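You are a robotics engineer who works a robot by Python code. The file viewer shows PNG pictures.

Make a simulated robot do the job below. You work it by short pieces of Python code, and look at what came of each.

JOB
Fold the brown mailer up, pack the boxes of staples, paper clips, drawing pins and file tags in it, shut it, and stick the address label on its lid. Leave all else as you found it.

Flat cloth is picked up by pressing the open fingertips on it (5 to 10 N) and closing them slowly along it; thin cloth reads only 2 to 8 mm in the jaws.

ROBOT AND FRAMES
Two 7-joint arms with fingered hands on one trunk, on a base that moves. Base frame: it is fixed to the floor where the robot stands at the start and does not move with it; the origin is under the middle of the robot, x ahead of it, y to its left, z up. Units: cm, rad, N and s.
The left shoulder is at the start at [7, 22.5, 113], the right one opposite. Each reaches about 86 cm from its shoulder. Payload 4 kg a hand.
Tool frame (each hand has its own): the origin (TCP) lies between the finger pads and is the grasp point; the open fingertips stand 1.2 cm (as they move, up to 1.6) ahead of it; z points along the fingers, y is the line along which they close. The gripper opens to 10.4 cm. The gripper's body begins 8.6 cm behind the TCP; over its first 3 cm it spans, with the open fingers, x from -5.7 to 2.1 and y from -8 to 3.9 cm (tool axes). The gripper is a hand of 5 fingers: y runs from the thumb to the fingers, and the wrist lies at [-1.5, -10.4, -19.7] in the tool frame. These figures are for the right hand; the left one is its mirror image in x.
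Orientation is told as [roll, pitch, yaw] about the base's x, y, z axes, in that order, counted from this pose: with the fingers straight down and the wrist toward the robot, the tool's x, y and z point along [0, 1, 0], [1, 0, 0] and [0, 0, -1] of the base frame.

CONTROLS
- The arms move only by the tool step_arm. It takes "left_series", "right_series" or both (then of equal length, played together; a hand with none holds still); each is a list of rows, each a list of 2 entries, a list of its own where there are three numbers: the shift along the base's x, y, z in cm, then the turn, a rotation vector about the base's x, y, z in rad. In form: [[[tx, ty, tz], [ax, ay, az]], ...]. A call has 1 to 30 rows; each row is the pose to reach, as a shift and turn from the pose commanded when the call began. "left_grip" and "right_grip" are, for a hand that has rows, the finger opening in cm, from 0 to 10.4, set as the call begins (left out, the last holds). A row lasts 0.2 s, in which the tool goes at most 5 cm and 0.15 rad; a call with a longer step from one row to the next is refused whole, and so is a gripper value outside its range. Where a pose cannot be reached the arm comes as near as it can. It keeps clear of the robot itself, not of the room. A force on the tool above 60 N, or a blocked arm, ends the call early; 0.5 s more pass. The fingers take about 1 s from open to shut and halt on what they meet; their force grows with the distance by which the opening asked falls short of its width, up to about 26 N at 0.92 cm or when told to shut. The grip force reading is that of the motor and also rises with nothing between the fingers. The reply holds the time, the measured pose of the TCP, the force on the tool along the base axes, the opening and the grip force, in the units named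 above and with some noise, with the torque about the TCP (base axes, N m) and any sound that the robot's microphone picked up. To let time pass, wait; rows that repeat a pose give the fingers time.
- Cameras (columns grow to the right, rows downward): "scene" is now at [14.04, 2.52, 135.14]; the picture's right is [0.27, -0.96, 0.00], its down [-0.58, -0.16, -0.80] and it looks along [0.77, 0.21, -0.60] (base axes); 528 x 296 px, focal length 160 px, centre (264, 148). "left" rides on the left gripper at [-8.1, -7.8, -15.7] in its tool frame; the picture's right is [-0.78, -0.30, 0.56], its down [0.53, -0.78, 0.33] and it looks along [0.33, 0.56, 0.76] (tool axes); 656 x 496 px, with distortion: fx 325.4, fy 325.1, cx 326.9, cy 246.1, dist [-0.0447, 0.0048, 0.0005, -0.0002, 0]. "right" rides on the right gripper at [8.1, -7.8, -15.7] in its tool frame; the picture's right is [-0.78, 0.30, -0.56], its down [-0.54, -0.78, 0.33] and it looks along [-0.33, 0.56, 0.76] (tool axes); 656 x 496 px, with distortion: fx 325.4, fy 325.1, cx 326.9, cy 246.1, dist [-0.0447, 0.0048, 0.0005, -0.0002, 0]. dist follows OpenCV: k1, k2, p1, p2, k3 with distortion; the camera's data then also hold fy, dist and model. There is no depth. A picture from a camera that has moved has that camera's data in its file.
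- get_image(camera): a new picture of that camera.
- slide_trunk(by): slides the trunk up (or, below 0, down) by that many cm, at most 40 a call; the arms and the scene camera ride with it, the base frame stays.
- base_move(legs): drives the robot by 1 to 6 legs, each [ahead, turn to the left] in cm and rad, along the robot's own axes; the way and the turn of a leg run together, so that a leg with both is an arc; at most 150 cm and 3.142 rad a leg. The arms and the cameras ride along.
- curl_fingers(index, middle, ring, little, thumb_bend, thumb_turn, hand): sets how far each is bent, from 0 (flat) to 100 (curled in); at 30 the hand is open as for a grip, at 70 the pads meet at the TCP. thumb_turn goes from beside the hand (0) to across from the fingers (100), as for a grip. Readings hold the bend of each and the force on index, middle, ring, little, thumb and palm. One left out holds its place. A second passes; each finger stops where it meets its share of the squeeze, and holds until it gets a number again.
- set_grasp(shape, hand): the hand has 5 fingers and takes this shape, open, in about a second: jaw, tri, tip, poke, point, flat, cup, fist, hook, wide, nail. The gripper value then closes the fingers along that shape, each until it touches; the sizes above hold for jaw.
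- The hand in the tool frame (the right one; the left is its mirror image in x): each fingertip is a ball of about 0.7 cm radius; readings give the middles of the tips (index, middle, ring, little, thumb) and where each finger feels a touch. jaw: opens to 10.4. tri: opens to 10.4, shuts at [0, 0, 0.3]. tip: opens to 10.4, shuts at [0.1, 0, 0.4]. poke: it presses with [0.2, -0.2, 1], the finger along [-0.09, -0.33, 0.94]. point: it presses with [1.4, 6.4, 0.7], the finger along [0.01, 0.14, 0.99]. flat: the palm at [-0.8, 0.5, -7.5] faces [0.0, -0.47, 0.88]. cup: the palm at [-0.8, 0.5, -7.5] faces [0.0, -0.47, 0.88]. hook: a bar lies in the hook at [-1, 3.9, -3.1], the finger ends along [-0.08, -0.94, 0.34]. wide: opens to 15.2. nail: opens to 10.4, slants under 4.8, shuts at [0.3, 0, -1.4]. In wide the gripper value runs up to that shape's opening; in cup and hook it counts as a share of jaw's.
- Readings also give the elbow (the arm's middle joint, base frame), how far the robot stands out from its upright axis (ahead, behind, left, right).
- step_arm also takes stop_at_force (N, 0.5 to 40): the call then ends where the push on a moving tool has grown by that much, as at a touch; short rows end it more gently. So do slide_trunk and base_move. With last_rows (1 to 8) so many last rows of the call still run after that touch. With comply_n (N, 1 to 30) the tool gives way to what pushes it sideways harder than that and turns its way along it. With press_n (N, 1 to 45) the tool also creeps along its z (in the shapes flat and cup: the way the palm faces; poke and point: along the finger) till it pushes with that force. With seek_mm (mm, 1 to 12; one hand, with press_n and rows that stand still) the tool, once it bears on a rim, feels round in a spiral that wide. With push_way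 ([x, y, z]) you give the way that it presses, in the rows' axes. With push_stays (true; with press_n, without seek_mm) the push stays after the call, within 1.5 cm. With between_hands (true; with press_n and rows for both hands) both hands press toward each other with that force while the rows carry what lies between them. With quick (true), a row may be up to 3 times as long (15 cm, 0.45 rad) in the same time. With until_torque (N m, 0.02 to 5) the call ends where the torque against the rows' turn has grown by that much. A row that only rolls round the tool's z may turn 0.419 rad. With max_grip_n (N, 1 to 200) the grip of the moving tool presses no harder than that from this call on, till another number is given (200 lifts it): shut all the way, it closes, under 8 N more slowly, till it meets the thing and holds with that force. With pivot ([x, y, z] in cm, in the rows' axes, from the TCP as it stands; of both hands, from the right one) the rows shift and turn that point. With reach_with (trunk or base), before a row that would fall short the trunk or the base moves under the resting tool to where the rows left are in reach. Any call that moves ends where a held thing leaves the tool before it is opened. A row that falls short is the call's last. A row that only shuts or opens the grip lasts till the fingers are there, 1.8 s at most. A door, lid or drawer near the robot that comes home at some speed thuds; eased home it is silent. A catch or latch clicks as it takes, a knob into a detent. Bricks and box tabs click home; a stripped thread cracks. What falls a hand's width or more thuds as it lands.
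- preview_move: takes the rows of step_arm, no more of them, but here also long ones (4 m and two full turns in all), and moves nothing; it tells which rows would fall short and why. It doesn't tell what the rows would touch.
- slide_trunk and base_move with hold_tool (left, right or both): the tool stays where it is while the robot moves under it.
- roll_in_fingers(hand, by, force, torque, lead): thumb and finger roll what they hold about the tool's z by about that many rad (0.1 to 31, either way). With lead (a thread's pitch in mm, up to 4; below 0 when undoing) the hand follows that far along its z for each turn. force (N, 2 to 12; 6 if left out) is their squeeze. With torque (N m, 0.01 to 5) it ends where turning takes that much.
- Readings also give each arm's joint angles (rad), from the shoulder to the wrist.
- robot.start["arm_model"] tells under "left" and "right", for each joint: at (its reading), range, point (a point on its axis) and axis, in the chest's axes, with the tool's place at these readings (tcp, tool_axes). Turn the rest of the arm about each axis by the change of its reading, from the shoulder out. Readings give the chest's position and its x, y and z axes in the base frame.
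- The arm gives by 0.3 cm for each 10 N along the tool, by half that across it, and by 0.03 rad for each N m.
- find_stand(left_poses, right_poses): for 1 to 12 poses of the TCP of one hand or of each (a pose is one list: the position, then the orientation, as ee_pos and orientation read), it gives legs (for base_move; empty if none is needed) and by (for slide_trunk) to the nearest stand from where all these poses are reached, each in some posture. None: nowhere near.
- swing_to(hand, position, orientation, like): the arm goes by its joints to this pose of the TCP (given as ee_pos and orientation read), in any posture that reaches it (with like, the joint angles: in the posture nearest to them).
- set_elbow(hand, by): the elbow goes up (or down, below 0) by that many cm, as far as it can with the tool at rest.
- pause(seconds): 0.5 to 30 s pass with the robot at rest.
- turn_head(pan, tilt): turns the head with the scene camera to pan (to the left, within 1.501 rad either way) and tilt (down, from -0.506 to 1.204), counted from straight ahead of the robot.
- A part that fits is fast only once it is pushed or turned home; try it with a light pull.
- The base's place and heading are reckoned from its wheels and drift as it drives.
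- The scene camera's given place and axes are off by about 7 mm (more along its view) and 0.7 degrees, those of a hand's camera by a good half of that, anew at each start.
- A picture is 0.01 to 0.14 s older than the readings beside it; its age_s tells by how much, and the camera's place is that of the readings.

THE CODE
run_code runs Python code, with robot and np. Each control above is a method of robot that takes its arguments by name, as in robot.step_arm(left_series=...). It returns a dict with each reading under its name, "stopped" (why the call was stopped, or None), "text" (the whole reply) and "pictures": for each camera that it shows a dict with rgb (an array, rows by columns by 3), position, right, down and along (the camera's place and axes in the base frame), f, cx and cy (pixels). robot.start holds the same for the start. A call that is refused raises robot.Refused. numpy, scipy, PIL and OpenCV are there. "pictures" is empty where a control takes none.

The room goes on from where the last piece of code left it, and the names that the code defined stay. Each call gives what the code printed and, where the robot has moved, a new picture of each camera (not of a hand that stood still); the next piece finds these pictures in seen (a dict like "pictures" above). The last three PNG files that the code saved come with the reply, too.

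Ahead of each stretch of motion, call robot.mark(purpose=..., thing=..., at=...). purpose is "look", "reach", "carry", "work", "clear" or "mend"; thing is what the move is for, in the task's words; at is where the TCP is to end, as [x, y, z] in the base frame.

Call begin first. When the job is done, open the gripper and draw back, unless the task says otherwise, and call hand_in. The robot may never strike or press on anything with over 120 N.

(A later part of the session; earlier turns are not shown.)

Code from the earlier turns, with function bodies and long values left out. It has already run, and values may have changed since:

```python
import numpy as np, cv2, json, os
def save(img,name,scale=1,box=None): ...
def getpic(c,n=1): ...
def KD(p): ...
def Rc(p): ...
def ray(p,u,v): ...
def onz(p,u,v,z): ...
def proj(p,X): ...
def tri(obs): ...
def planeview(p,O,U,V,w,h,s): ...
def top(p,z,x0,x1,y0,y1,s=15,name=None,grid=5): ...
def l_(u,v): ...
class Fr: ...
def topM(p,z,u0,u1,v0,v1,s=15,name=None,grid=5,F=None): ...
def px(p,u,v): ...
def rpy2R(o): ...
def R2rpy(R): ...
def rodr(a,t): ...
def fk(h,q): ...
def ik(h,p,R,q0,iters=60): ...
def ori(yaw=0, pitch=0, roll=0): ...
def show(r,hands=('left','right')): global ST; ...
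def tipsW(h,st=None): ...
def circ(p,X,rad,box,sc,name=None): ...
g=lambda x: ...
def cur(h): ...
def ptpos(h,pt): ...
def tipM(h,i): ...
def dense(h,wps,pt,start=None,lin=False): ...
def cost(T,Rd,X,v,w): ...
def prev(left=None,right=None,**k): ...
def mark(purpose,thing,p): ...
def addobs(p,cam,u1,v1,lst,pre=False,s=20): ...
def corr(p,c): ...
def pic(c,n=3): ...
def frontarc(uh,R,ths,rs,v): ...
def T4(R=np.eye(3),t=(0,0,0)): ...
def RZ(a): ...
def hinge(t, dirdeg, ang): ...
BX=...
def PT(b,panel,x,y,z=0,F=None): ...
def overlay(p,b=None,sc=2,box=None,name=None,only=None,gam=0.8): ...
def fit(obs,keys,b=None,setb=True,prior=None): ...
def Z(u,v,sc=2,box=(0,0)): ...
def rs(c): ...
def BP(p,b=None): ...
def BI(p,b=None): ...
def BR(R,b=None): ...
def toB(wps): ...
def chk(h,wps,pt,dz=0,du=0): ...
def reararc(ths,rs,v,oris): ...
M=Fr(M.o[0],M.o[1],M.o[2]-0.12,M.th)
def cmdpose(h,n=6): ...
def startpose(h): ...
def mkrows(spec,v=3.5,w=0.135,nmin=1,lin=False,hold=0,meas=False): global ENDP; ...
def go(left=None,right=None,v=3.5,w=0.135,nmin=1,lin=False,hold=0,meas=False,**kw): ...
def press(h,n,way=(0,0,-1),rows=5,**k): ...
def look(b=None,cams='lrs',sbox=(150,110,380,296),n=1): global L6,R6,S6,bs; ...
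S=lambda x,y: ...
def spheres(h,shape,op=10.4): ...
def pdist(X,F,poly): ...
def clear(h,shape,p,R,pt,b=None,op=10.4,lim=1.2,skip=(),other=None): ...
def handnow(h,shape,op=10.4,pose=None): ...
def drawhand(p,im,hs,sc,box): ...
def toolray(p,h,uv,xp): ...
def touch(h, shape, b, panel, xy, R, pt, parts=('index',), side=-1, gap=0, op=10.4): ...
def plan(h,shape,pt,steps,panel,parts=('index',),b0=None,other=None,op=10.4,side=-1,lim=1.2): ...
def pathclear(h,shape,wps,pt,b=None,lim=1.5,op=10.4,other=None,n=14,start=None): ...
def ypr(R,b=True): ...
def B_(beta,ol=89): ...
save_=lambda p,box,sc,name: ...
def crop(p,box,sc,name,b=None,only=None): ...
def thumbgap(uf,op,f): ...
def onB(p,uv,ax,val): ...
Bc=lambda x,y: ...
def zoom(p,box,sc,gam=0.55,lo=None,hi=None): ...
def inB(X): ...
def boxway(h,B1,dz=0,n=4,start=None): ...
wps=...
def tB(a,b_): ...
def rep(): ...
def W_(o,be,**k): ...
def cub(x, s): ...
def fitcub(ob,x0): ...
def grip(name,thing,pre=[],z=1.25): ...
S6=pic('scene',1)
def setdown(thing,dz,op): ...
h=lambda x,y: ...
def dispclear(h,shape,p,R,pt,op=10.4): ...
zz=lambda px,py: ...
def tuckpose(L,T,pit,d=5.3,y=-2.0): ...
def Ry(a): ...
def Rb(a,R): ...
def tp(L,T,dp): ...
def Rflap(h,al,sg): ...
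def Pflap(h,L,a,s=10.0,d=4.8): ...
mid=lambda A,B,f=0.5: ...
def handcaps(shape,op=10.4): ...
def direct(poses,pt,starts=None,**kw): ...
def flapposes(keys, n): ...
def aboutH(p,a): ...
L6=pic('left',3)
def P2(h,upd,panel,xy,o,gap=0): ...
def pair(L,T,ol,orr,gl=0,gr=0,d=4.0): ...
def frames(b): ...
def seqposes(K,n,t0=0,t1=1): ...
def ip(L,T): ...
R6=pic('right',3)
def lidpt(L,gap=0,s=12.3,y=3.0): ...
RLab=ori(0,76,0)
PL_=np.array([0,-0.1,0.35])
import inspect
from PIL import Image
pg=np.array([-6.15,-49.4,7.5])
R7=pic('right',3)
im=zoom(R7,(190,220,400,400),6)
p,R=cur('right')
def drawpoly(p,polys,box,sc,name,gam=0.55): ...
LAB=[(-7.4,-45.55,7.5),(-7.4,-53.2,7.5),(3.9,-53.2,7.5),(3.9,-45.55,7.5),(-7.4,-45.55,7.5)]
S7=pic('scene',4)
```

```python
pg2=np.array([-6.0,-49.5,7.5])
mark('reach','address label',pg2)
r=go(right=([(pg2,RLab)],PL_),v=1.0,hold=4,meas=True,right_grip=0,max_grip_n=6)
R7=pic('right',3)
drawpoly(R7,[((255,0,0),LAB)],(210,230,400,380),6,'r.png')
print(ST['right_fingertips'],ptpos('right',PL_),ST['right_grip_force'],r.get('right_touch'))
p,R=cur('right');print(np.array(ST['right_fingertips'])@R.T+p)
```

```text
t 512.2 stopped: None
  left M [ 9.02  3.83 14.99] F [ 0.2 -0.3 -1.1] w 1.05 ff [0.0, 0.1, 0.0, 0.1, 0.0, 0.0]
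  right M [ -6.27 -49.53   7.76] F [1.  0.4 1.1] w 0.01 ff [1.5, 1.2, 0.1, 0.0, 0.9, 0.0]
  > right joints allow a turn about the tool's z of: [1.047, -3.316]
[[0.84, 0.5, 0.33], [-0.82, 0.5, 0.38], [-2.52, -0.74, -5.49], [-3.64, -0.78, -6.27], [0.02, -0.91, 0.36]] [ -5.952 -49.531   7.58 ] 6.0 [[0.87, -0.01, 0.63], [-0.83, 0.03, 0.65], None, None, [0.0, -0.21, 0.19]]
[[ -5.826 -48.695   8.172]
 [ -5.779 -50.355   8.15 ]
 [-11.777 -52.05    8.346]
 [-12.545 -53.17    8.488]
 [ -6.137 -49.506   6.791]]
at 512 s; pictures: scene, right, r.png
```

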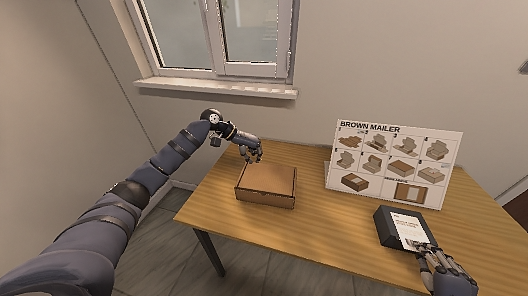

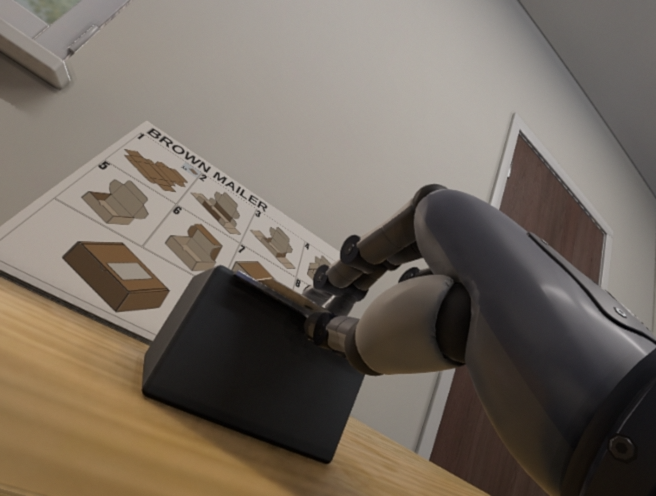

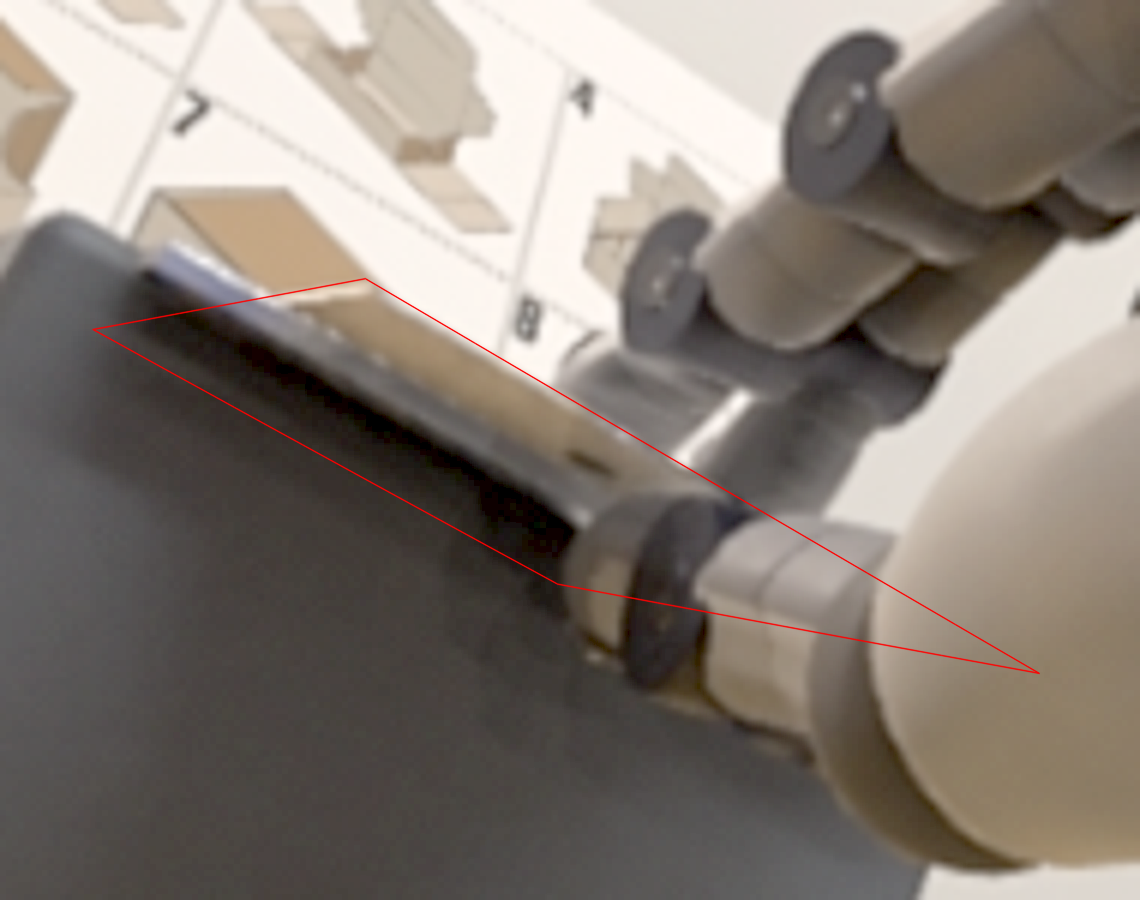

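```python
mark('work','address label',[-7.5,-49.5,7.9])
r=go(right=([(np.array([-5.97,-49.53,7.65]),RLab)],PL_),v=1.0,hold=2,meas=True,right_grip=0,max_grip_n=14)
print(ST['right_fingertips'],ST['right_grip_force'],r.get('right_touch'))
if not r['stopped']:
    r=go(right=([(np.array([-7.5,-49.53,7.9]),RLab)],PL_),v=0.4,stop_at_force=5)
R7=pic('right',3)
drawpoly(R7,[((255,0,0),LAB)],(210,230,400,380),6,'r.png')
S7=pic('scene',4)
drawpoly(S7,[((255,0,0),LAB)],(360,195,470,285),10,'s.png',gam=1)
print(ST['right_fingertips'],ptpos('right',PL_),ST['right_grip_force'],r.get('right_touch'))
```

```text
t 513.3 stopped: None
  left M [ 9.05  3.85 14.95] F [ 0.3 -0.6 -0.3] w 1.05 ff [0.0, 0.0, 0.0, 0.0, 0.1, 0.1]
  right M [ -6.19 -49.56   7.83] F [2.6 0.5 1.9] w 0.01 ff [6.4, 7.0, 0.0, 0.1, 11.2, 0.0]
  > right joints allow a turn about the tool's z of: [1.047, -3.316]
[[0.82, 0.43, 0.43], [-0.69, 0.42, 0.38], [-2.51, -0.56, -6.4], [-3.57, -0.55, -6.85], [0.01, -0.63, 0.23]] 13.5 [[0.84, -0.01, 0.51], [-0.67, -0.02, 0.48], None, None, [0.07, -0.09, 0.03]]
t 514.4 stopped: stopped in row 3 (right hand): the force on the tool changed by as much as was asked; the commanded pose now lies on the row's line, as far along as the tool got
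  left M [ 9.07  3.83 14.94] F [-0.9 -0.1 -0.5] w 1.05 ff [0.0, 0.1, 0.1, 0.1, 0.0, 0.0]
  right M [ -6.22 -49.55   7.85] F [4.1 0.7 1.9] w 0.01 ff [6.2, 7.2, 0.0, 0.1, 11.4, 0.0]
  > right joints allow a turn about the tool's z of: [1.047, -3.316]
  > stopped in row 3 (right hand): the force on the tool changed by as much as was asked; the commanded pose now lies on the row's line, as far along as the tool got
[[0.82, 0.43, 0.43], [-0.69, 0.42, 0.38], [-2.55, -0.48, -6.52], [-3.68, -0.55, -6.95], [0.01, -0.63, 0.23]] [ -5.905 -49.548   7.669] 13.9 [[0.88, -0.04, 0.5], [-0.71, -0.03, 0.57], None, None, [0.02, -0.13, 0.14]]
at 514 s; pictures: scene, r.png, s.png
```

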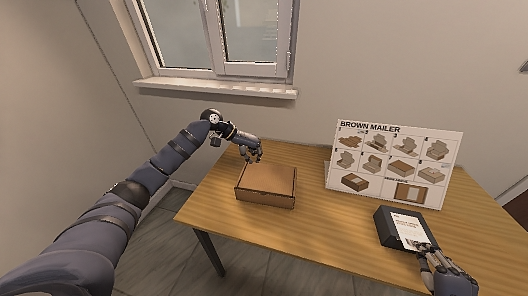

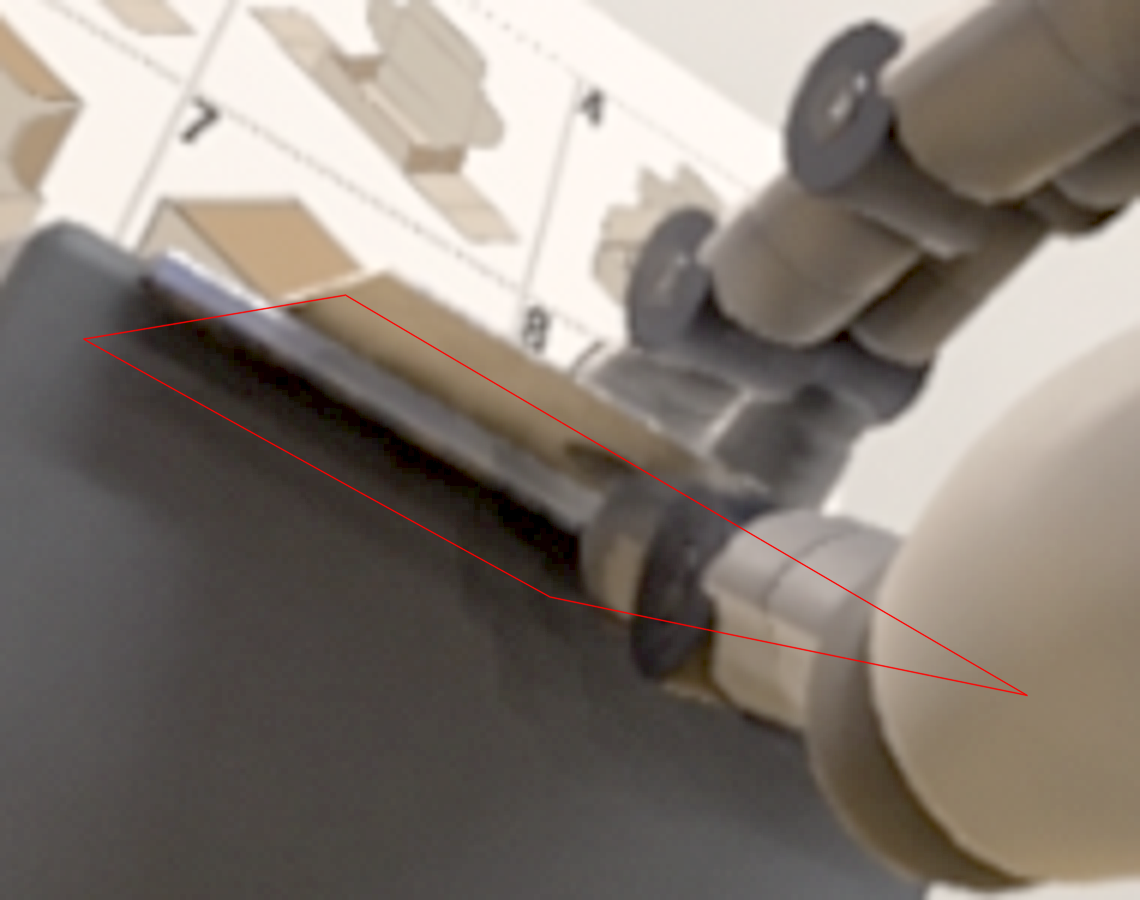

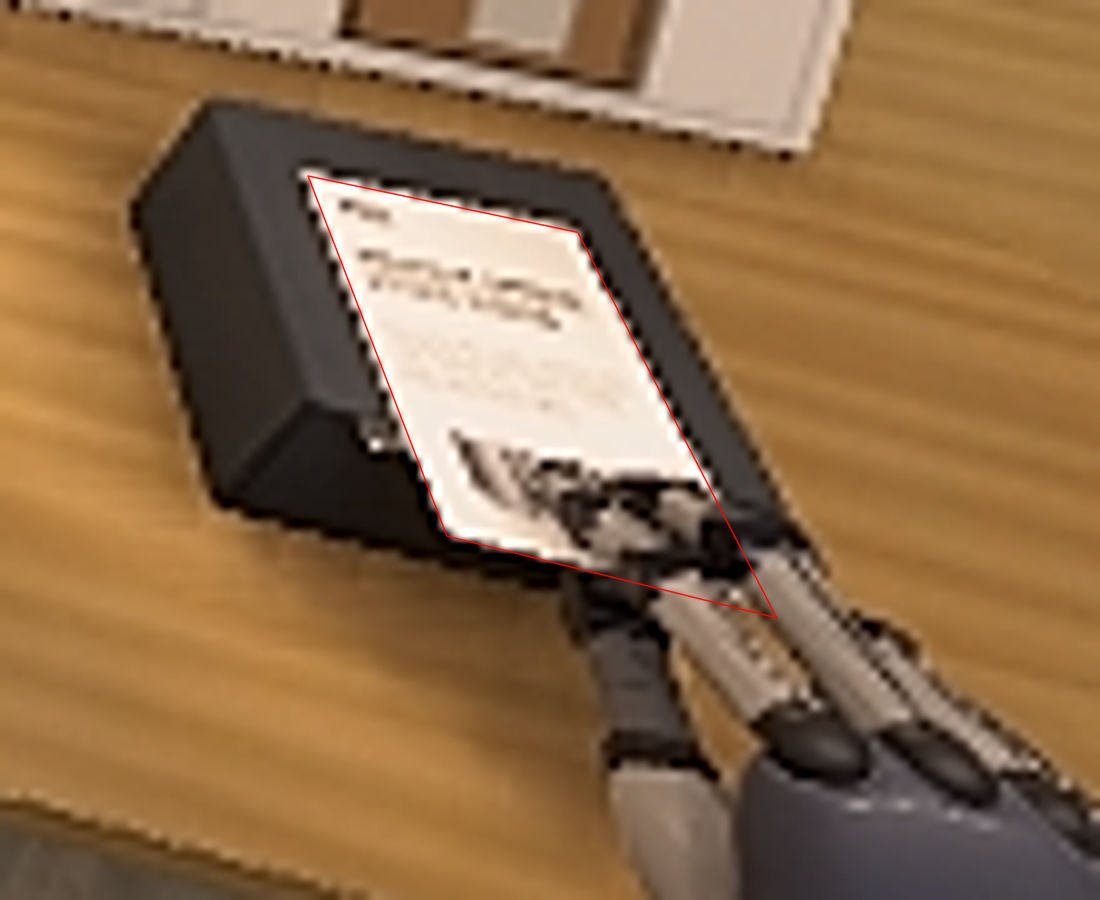

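```python
mark('work','address label',[-5.6,-49.55,9.2])
r=go(right=([(np.array([-5.75,-49.55,8.3]),RLab),(np.array([-5.55,-49.55,9.2]),RLab)],PL_),v=0.35,meas=True,stop_at_force=6)
R7=pic('right',3)
drawpoly(R7,[((255,0,0),LAB)],(210,230,400,380),6,'r.png')
S7=pic('scene',4)
drawpoly(S7,[((255,0,0),LAB)],(360,195,470,285),10,'s.png',gam=1)
print(ST['right_fingertips'],ptpos('right',PL_),ST['right_grip_force'],r.get('right_touch'),ST['right_wrist_torque'])
```

```text
t 516.1 stopped: None
  left M [ 9.04  3.83 14.97] F [ 0.3 -0.2 -0.1] w 1.05 ff [0.0, 0.0, 0.1, 0.0, 0.0, 0.1]
  right M [ -5.88 -49.69   9.25] F [-0.4  0.3  0.1] w 0.01 ff [5.8, 7.3, 0.1, 0.1, 12.9, 0.0]
  > right joints allow a turn about the tool's z of: [1.047, -3.491]
[[0.82, 0.43, 0.43], [-0.63, 0.27, 0.29], [-2.45, -0.44, -6.63], [-3.68, -0.55, -6.95], [0.1, -0.73, 0.25]] [ -5.563 -49.691   9.068] 14.2 [[0.84, -0.07, 0.32], [-0.73, -0.1, 0.27], None, None, [0.12, -0.11, 0.3]] [0.02, 0.01, 0.01]
at 516 s; pictures: scene, right, r.png, s.png
```

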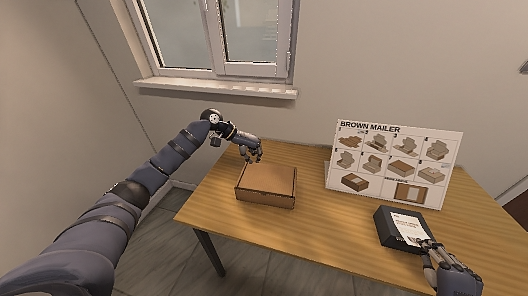

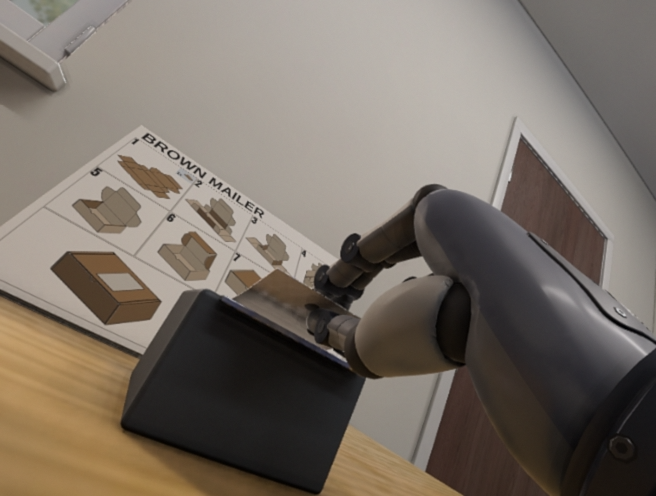

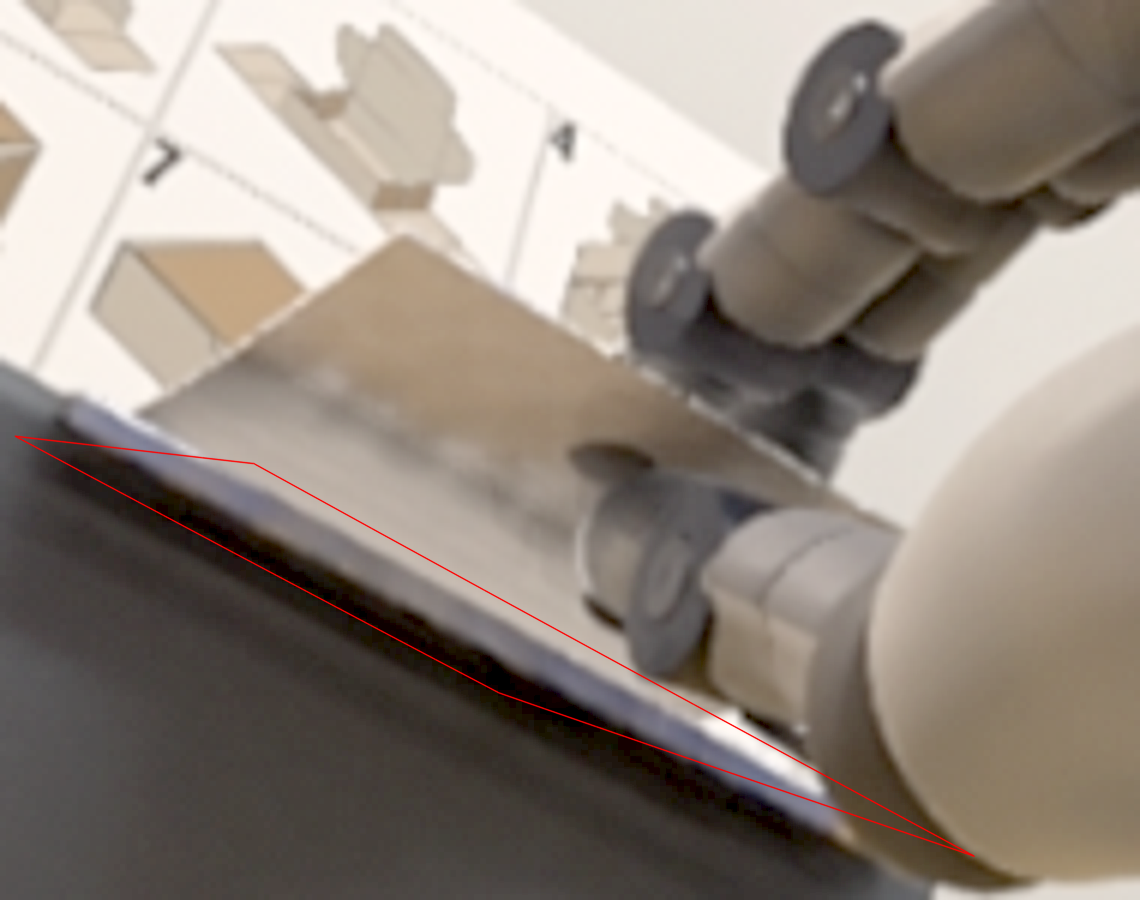

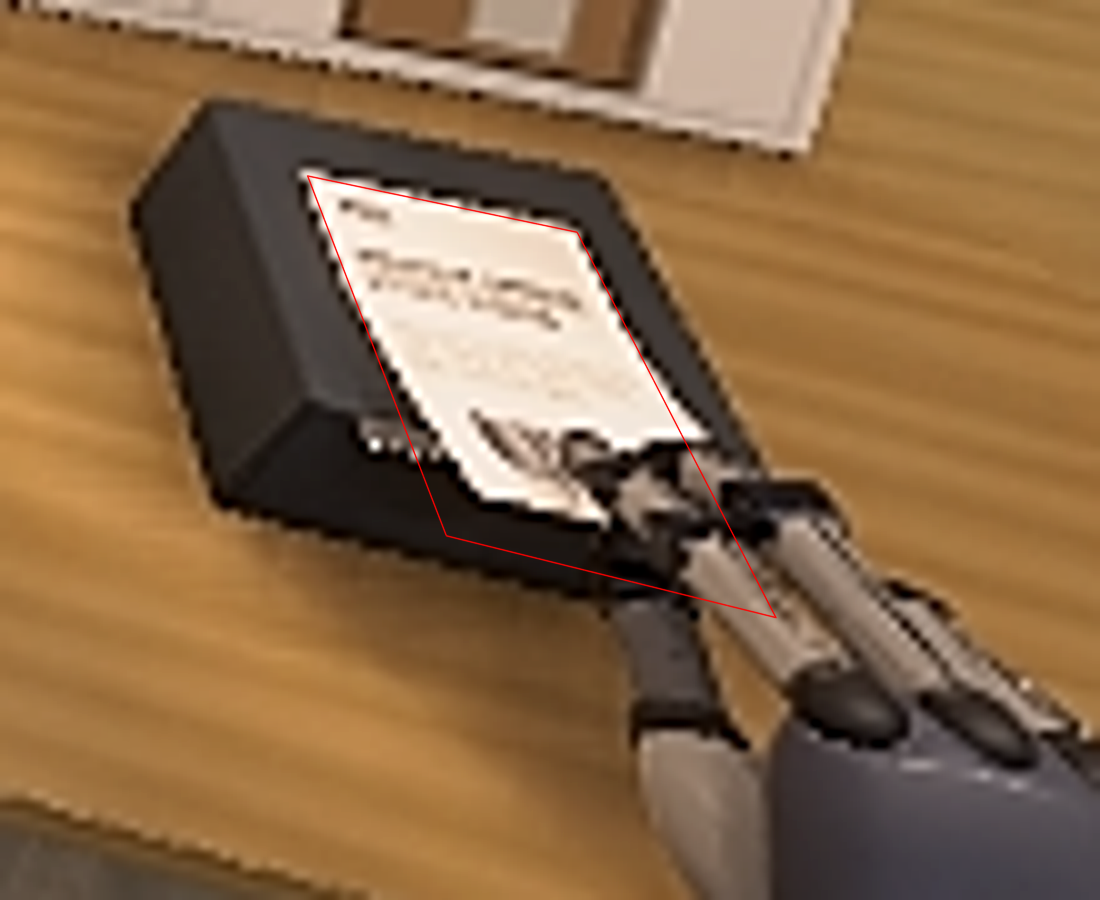

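```python
mark('work','address label',[-4.6,-49.65,14.5])
r=go(right=([(np.array([-4.7,-49.65,12.4]),RLab),(np.array([-4.6,-49.65,14.5]),RLab)],PL_),v=0.5,stop_at_force=6)
R7=pic('right',3)
drawpoly(R7,[((255,0,0),LAB)],(130,210,430,480),4,'r.png')
S7=pic('scene',4)
drawpoly(S7,[((255,0,0),LAB)],(360,185,480,285),10,'s.png',gam=1)
print(ST['right_fingertips'],ptpos('right',PL_),ST['right_grip_force'],r.get('right_touch'),ST['right_wrist_torque'])
```

```text
t 519.2 stopped: None
  left M [ 9.03  3.83 14.98] F [-0.9 -1.2 -0.5] w 1.05 ff [0.0, 0.1, 0.1, 0.1, 0.0, 0.0]
  right M [ -4.87 -49.7   14.58] F [ 0.1 -0.3 -0.2] w 0.01 ff [5.6, 7.3, 0.0, 0.0, 12.9, 0.0]
  > right joints allow a turn about the tool's z of: [1.222, -3.316]
[[1.0, 0.34, 0.37], [-0.63, 0.27, 0.29], [-2.45, -0.44, -6.63], [-3.68, -0.55, -6.95], [0.1, -0.73, 0.25]] [ -4.55  -49.695  14.4  ] 13.8 [[1.03, -0.04, 0.45], [-0.72, -0.09, 0.23], None, None, [0.05, -0.19, 0.27]] [0.02, -0.01, 0.02]
at 519 s; pictures: scene, right, r.png, s.png
```

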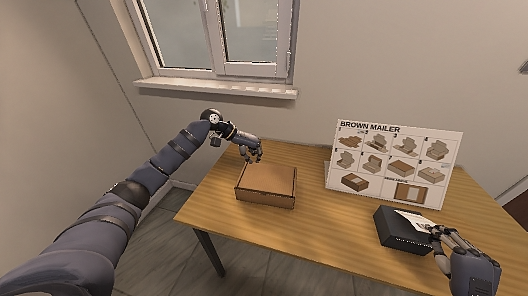

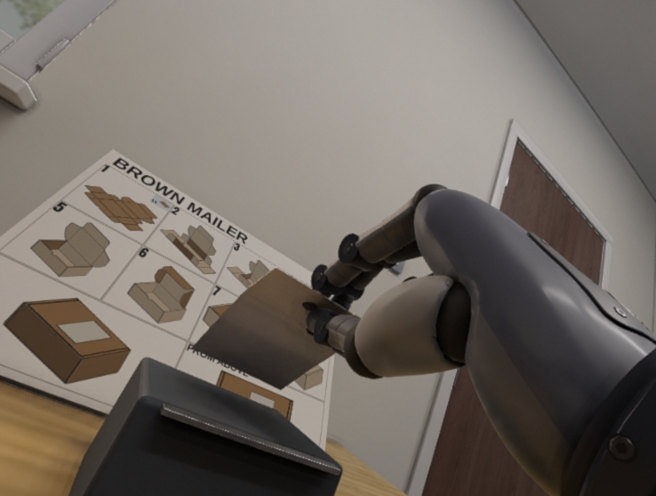

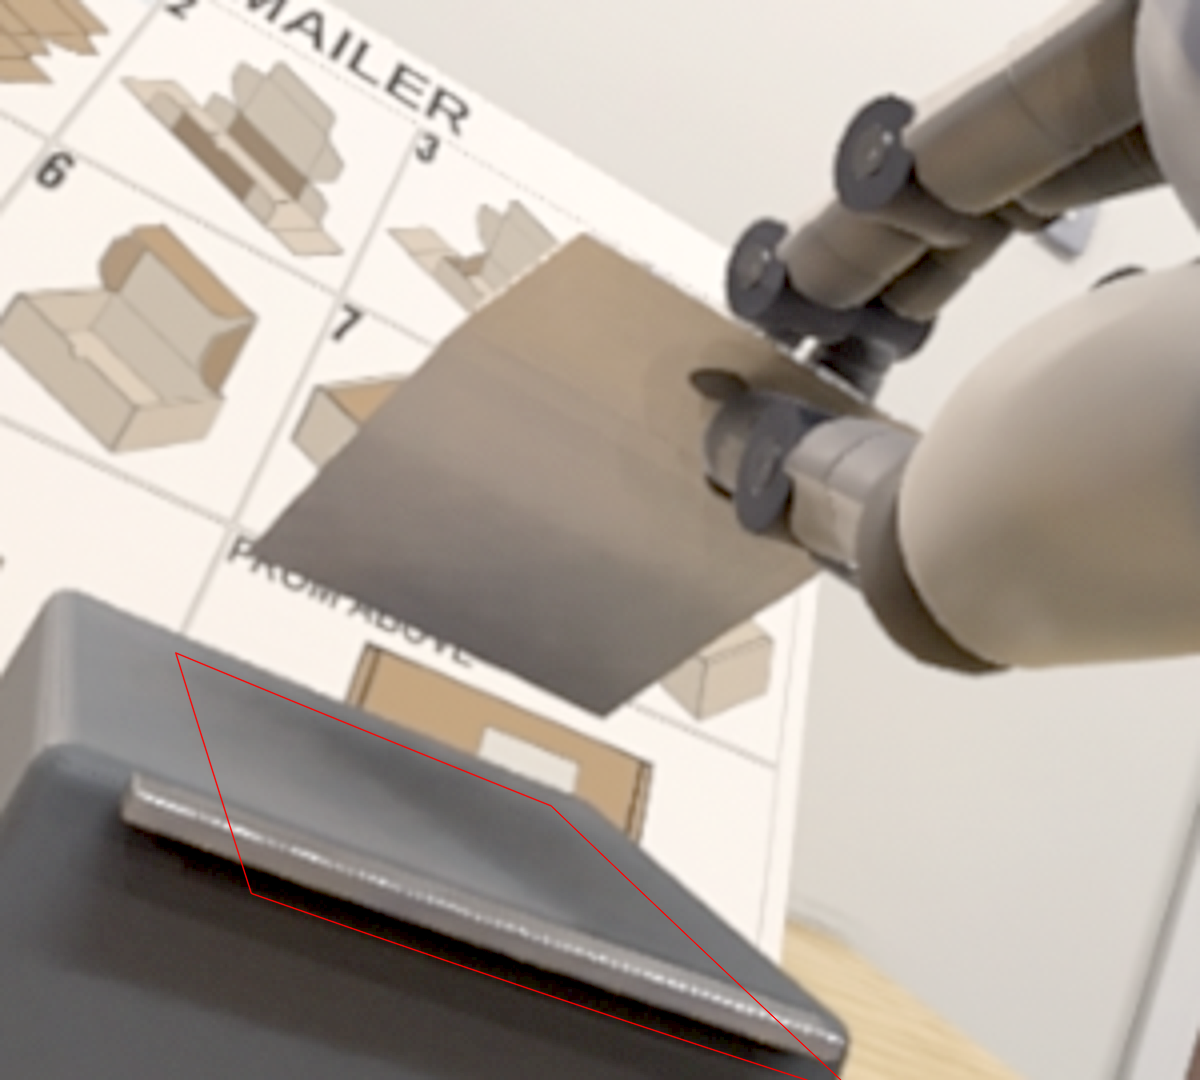

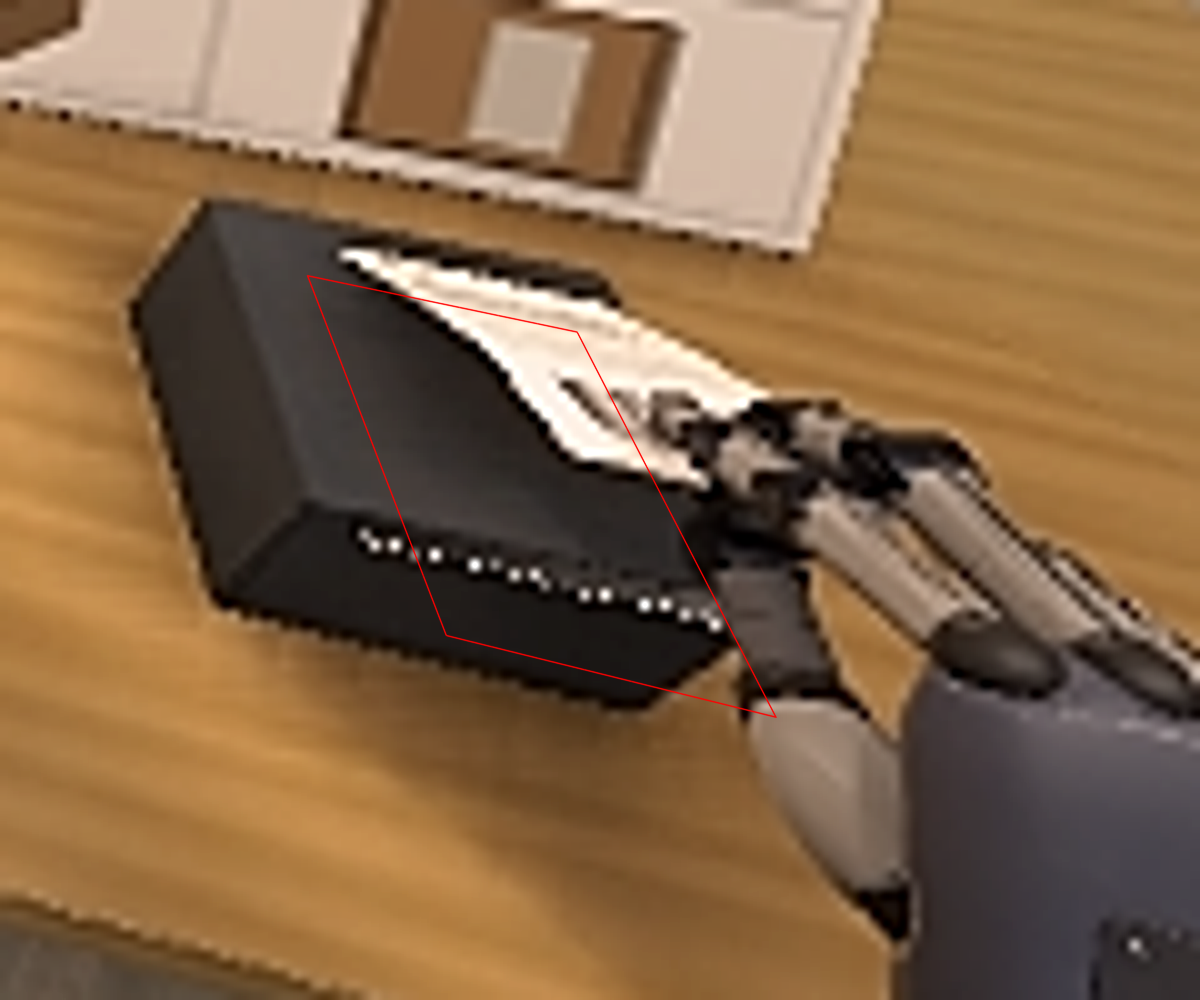

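```python
bR=(130,210);bS=(360,185)
pts={'FL':((252,551),(337,252)),'FR':((605,717),(612,305)),'NL':((585,233),(567,457)),'B':((445,338),(495,365))}
LC={}
p,R=cur('right')
for k,(a,b) in pts.items():
    X,e=tri([(R7,*Z(*a,4,bR)),(S7,*Z(*b,10,bS))]);LC[k]=M.m(X);print(k,LC[k].round(2),e,(LC[k]-ptpos('right',PL_)).round(2))
print(np.linalg.norm(LC['FL']-LC['FR']),np.linalg.norm(LC['FL']-LC['B']),np.linalg.norm(LC['NL']-LC['B']))
```

```text
FL [  3.54 -45.66   9.45] [array([-2.1,  0.2]), array([0.5, 0. ])] [ 8.09  4.03 -4.95]
FR [  3.74 -53.32   9.32] [array([-1., -0.]), array([0.4, 0.1])] [ 8.29 -3.62 -5.08]
NL [ -6.16 -45.61  14.97] [array([-4.1, -0.2]), array([1.1, 0.3])] [-1.62  4.09  0.58]
B [ -2.74 -45.66  13.58] [array([ 0.6, -0. ]), array([-0.1, -0. ])] [ 1.81  4.04 -0.82]
7.659228371748493 7.5147477243536205 3.701807902716616
at 519 s; pictures: none, as the robot has not moved
```

```python
def lidz(u): return 7.5+(u+7.3)/15.05*0.4
for pit in (76,72,68,64,60):
    Rr_=BR(ori(0,pit,0))
    for h_ in (1.8,2.2,2.6,3.0):
        p=BP((-3.7,-2.1,lidz(-3.7)+h_))
        print(pit,h_,clear('right','tip',p,Rr_,PL_,op=0.0,lim=0.9))
RL2=BR(ori(0,70,0))
ph=BP((-2.0,-2.1,15.6))
wps=[(np.array([-3.5,-40,16.5]),mid((0*ph,RLab),(0*ph,RL2),0.25)[1]),(np.array([3.0,-17,16.5]),RL2),(ph,RL2)]
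prev(right=(wps,PL_),v=2.5)
chk('right',wps+[(BP((-3.7,-2.1,10)),RL2)],PL_)
pathclear('right','tip',wps,PL_,lim=4,op=0,other=handnow('left','tip',1.0))
```

```text
76 1.8 {'ttip/f': -1.1, 'ttip/lid': -0.8, 'ttip/t': -0.8, 'thumb/f': -0.7, 'thumb/lid': 0.4, 'thumb/t': 0.4}
76 2.2 {'ttip/f': -1.0, 'thumb/f': -0.7, 'ttip/lid': -0.4, 'ttip/t': -0.4, 'thumb/lid': 0.4, 'thumb/t': 0.4}
76 2.6 {'ttip/f': -0.6, 'thumb/f': -0.6, 'ttip/lid': -0.1, 'ttip/t': -0.1, 'thumb/lid': 0.5, 'thumb/t': 0.5}
76 3.0 {'thumb/f': -0.3, 'ttip/f': -0.2, 'ttip/lid': 0.3, 'ttip/t': 0.3, 'thumb/lid': 0.6, 'thumb/t': 0.6}
72 1.8 {'ttip/f': -1.0, 'thumb/f': -0.6, 'ttip/lid': -0.6, 'ttip/t': -0.6, 'thumb/lid': 0.5, 'thumb/t': 0.5}
72 2.2 {'ttip/f': -0.7, 'thumb/f': -0.5, 'ttip/lid': -0.2, 'ttip/t': -0.2, 'thumb/lid': 0.6, 'thumb/t': 0.6}
72 2.6 {'ttip/f': -0.3, 'thumb/f': -0.3, 'ttip/lid': 0.2, 'ttip/t': 0.2, 'thumb/lid': 0.7, 'thumb/t': 0.7}
72 3.0 {'ttip/f': 0.1, 'thumb/f': 0.1, 'ttip/lid': 0.6, 'ttip/t': 0.6}
68 1.8 {'ttip/f': -0.7, 'thumb/f': -0.4, 'ttip/lid': -0.3, 'ttip/t': -0.3, 'thumb/lid': 0.7, 'thumb/t': 0.7}
68 2.2 {'ttip/f': -0.3, 'thumb/f': -0.2, 'ttip/lid': 0.1, 'ttip/t': 0.1, 'thumb/lid': 0.8, 'thumb/t': 0.8}
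68 2.6 {'ttip/f': 0.1, 'thumb/f': 0.1, 'ttip/lid': 0.5, 'ttip/t': 0.5}
68 3.0 {'thumb/f': 0.4, 'ttip/f': 0.5, 'ttip/lid': 0.9, 'ttip/t': 0.9}
64 1.8 {'ttip/f': -0.3, 'thumb/f': -0.2, 'ttip/lid': -0.0, 'ttip/t': -0.0, 'thumb/lid': 0.9, 'thumb/t': 0.9}
64 2.2 {'ttip/f': 0.0, 'thumb/f': 0.1, 'ttip/lid': 0.4, 'ttip/t': 0.4}
64 2.6 {'ttip/f': 0.4, 'thumb/f': 0.5, 'ttip/lid': 0.7, 'ttip/t': 0.8}
64 3.0 {'ttip/f': 0.8, 'thumb/f': 0.8}
60 1.8 {'ttip/f': 0.0, 'thumb/f': 0.2, 'ttip/lid': 0.2, 'ttip/t': 0.2}
60 2.2 {'ttip/f': 0.4, 'thumb/f': 0.5, 'ttip/lid': 0.6, 'ttip/t': 0.6}
60 2.6 {'ttip/f': 0.8, 'thumb/f': 0.8}
60 3.0 {}
Traceback (most recent call last):
  File "code280", line 9, in <module>
    wps=[(np.array([-3.5,-40,16.5]),mid((0*ph,RLab),(0*ph,RL2),0.25)[1]),(np.array([3.0,-17,16.5]),RL2),(ph,RL2)]
                                    ~~~^^^^^^^^^^^^^^^^^^^^^^^^^^^^^
  File "code238", line 9, in <lambda>
    mid=lambda A,B,f=0.5:Slerp([0,1],Rot.from_matrix([A,B]))(f).as_matrix()
                                     ~~~~~~~~~~~~~~~^^^^^^^
ValueError: setting an array element with a sequence. The requested array has an inhomogeneous shape after 3 dimensions. The detected shape was (2, 2, 3) + inhomogeneous part.
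at 519 s; pictures: none, as the robot has not moved
```

```python
def drawhand(pc,h,shape,op,box,sc,name,gam=0.7,names=None):
    im=zoom(pc,box,sc,gam).copy();p,R=cur(h)
    for n,a,ra,b,rb in handcaps(shape,op):
        if names and n not in names: continue
        for q,rq in ((a,ra),(b,rb)):
            q=np.array(q,float)*[1 if h=='right' else -1,1,1];X=M.w(p+R@q)
            d=X-pc['position'];d/=np.linalg.norm(d);e1=np.cross(d,[0,0,1]);e1/=np.linalg.norm(e1);e2=np.cross(d,e1)
            t=np.linspace(0,2*np.pi,30);uv=(proj(pc,X+rq*(np.outer(np.cos(t),e1)+np.outer(np.sin(t),e2)))+0.5-box[:2])*sc-0.5
            cv2.polylines(im,[(uv*16).astype(np.int32)],False,(255,0,0),1,cv2.LINE_AA,4)
    Image.fromarray(im).save(name)
drawhand(R7,'right','tip',0,(260,160,560,440),4,'r.png',names=('thumb','ttip','index','itip'))
```

```text
at 519 s; pictures: r.png
```

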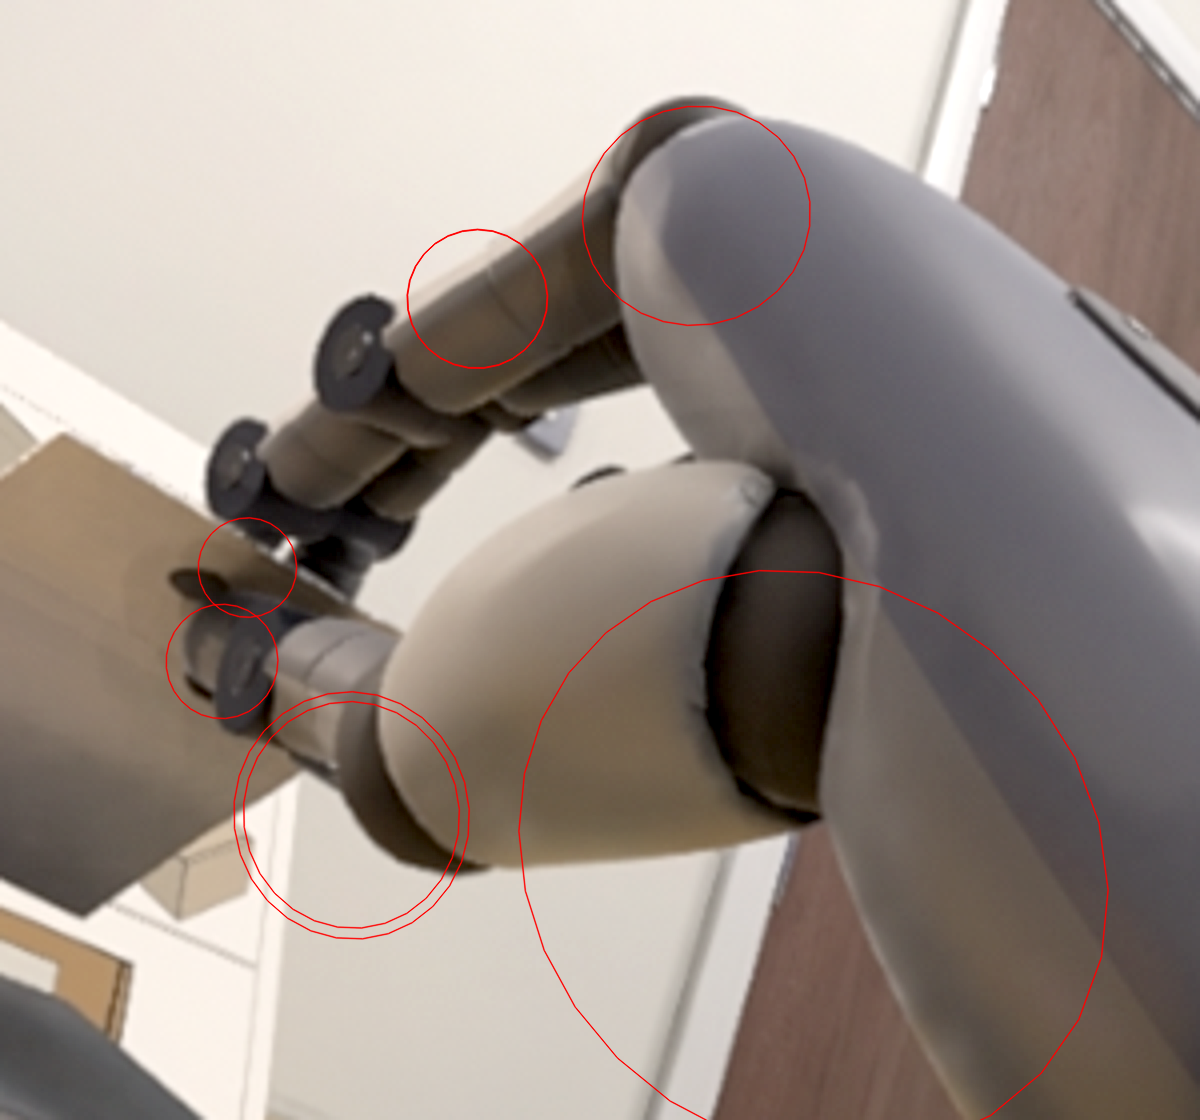

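```python
p,R=cur('right')
def ontool(pc,uv,x):
    d=R.T@M.R.T@ray(pc,*uv);o=R.T@(M.m(pc['position'])-p);return (o+d*(x-o[0])/d[0]).round(2)
for n,uv,x in [('IP',(240,680),0.8),('MCP',(420,765),0.2),('CMC',(790,650),0.3),('low1',(225,730),0.5),('low2',(390,850),0.5),('low3',(480,870),0.5),('low4',(820,820),0.5)]:
    print(n,ontool(R7,Z(*uv,4,(260,160)),x))
RL2=BR(ori(0,70,0))
ph=BP((-2.0,-2.1,15.6))
wps=[(np.array([-3.5,-40,16.3]),mid(RLab,RL2,0.25)),(np.array([3.0,-17,16.5]),RL2),(ph,RL2)]
prev(right=(wps,PL_),v=2.5)
chk('right',wps+[(BP((-3.7,-2.1,10)),RL2)],PL_)
pathclear('right','tip',wps,PL_,lim=4,op=0,other=handnow('left','tip',1.0))
```

```text
IP [ 0.8  -1.82 -1.96]
MCP [ 0.2  -2.93 -5.02]
CMC [ 0.3  -2.5  -9.35]
low1 [ 0.5  -2.27 -1.43]
low2 [ 0.5  -3.92 -5.28]
low3 [ 0.5  -4.15 -6.58]
low4 [ 0.5  -3.94 -9.85]
20 rows: every row is in reach
right fingertips at the last pose, as now bent (base frame): [[60.8, 34.0, 92.1], [61.3, 32.5, 92.0], [55.9, 28.0, 93.7], [56.0, 26.7, 93.8], [60.6, 32.9, 91.2]]
['d30 m0.22', 'd37 m0.49', 'd47 m0.41', 'd49 m0.41']
clearance {}
at 519 s; pictures: scene
```

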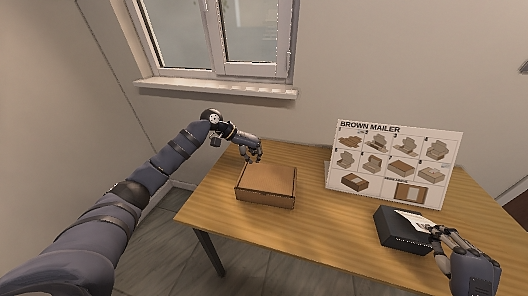

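```python
mark('carry','address label',ph)
r=go(right=(wps,PL_),v=2.5,hold=1)
look(BX,'',n=3)
Image.fromarray(zoom(L6,(250,90,620,460),3.4,gam=0.9)).save('l.png')
Image.fromarray(zoom(R6,(100,200,460,496),3.6,gam=0.7)).save('r.png')
Image.fromarray(zoom(S6,(220,130,330,230),10,gam=0.9)).save('s.png')
print(ST['right_fingertips'],BI(ptpos('right',PL_)))
```

```text
t 523.5 stopped: None
  left M [ 9.03  3.87 14.96] F [ 0.7 -0.6  0.3] w 1.05 ff [0.0, 0.0, 0.0, 0.0, 0.0, 0.0]
  right M [ 6.04 -4.3  15.81] F [ 0.5 -0.1 -0.4] w 0.01 ff [5.3, 7.3, 0.0, 0.0, 12.2, 0.0]
  > right joints allow a turn about the tool's z of: [0.698, -2.443]
[[0.85, 0.39, 0.42], [-0.68, 0.28, 0.25], [-2.45, -0.44, -6.63], [-3.68, -0.55, -6.95], [0.09, -0.58, 0.22]] [-2.043 -2.005 15.598]
at 523 s; pictures: scene, right, l.png, r.png, s.png
```

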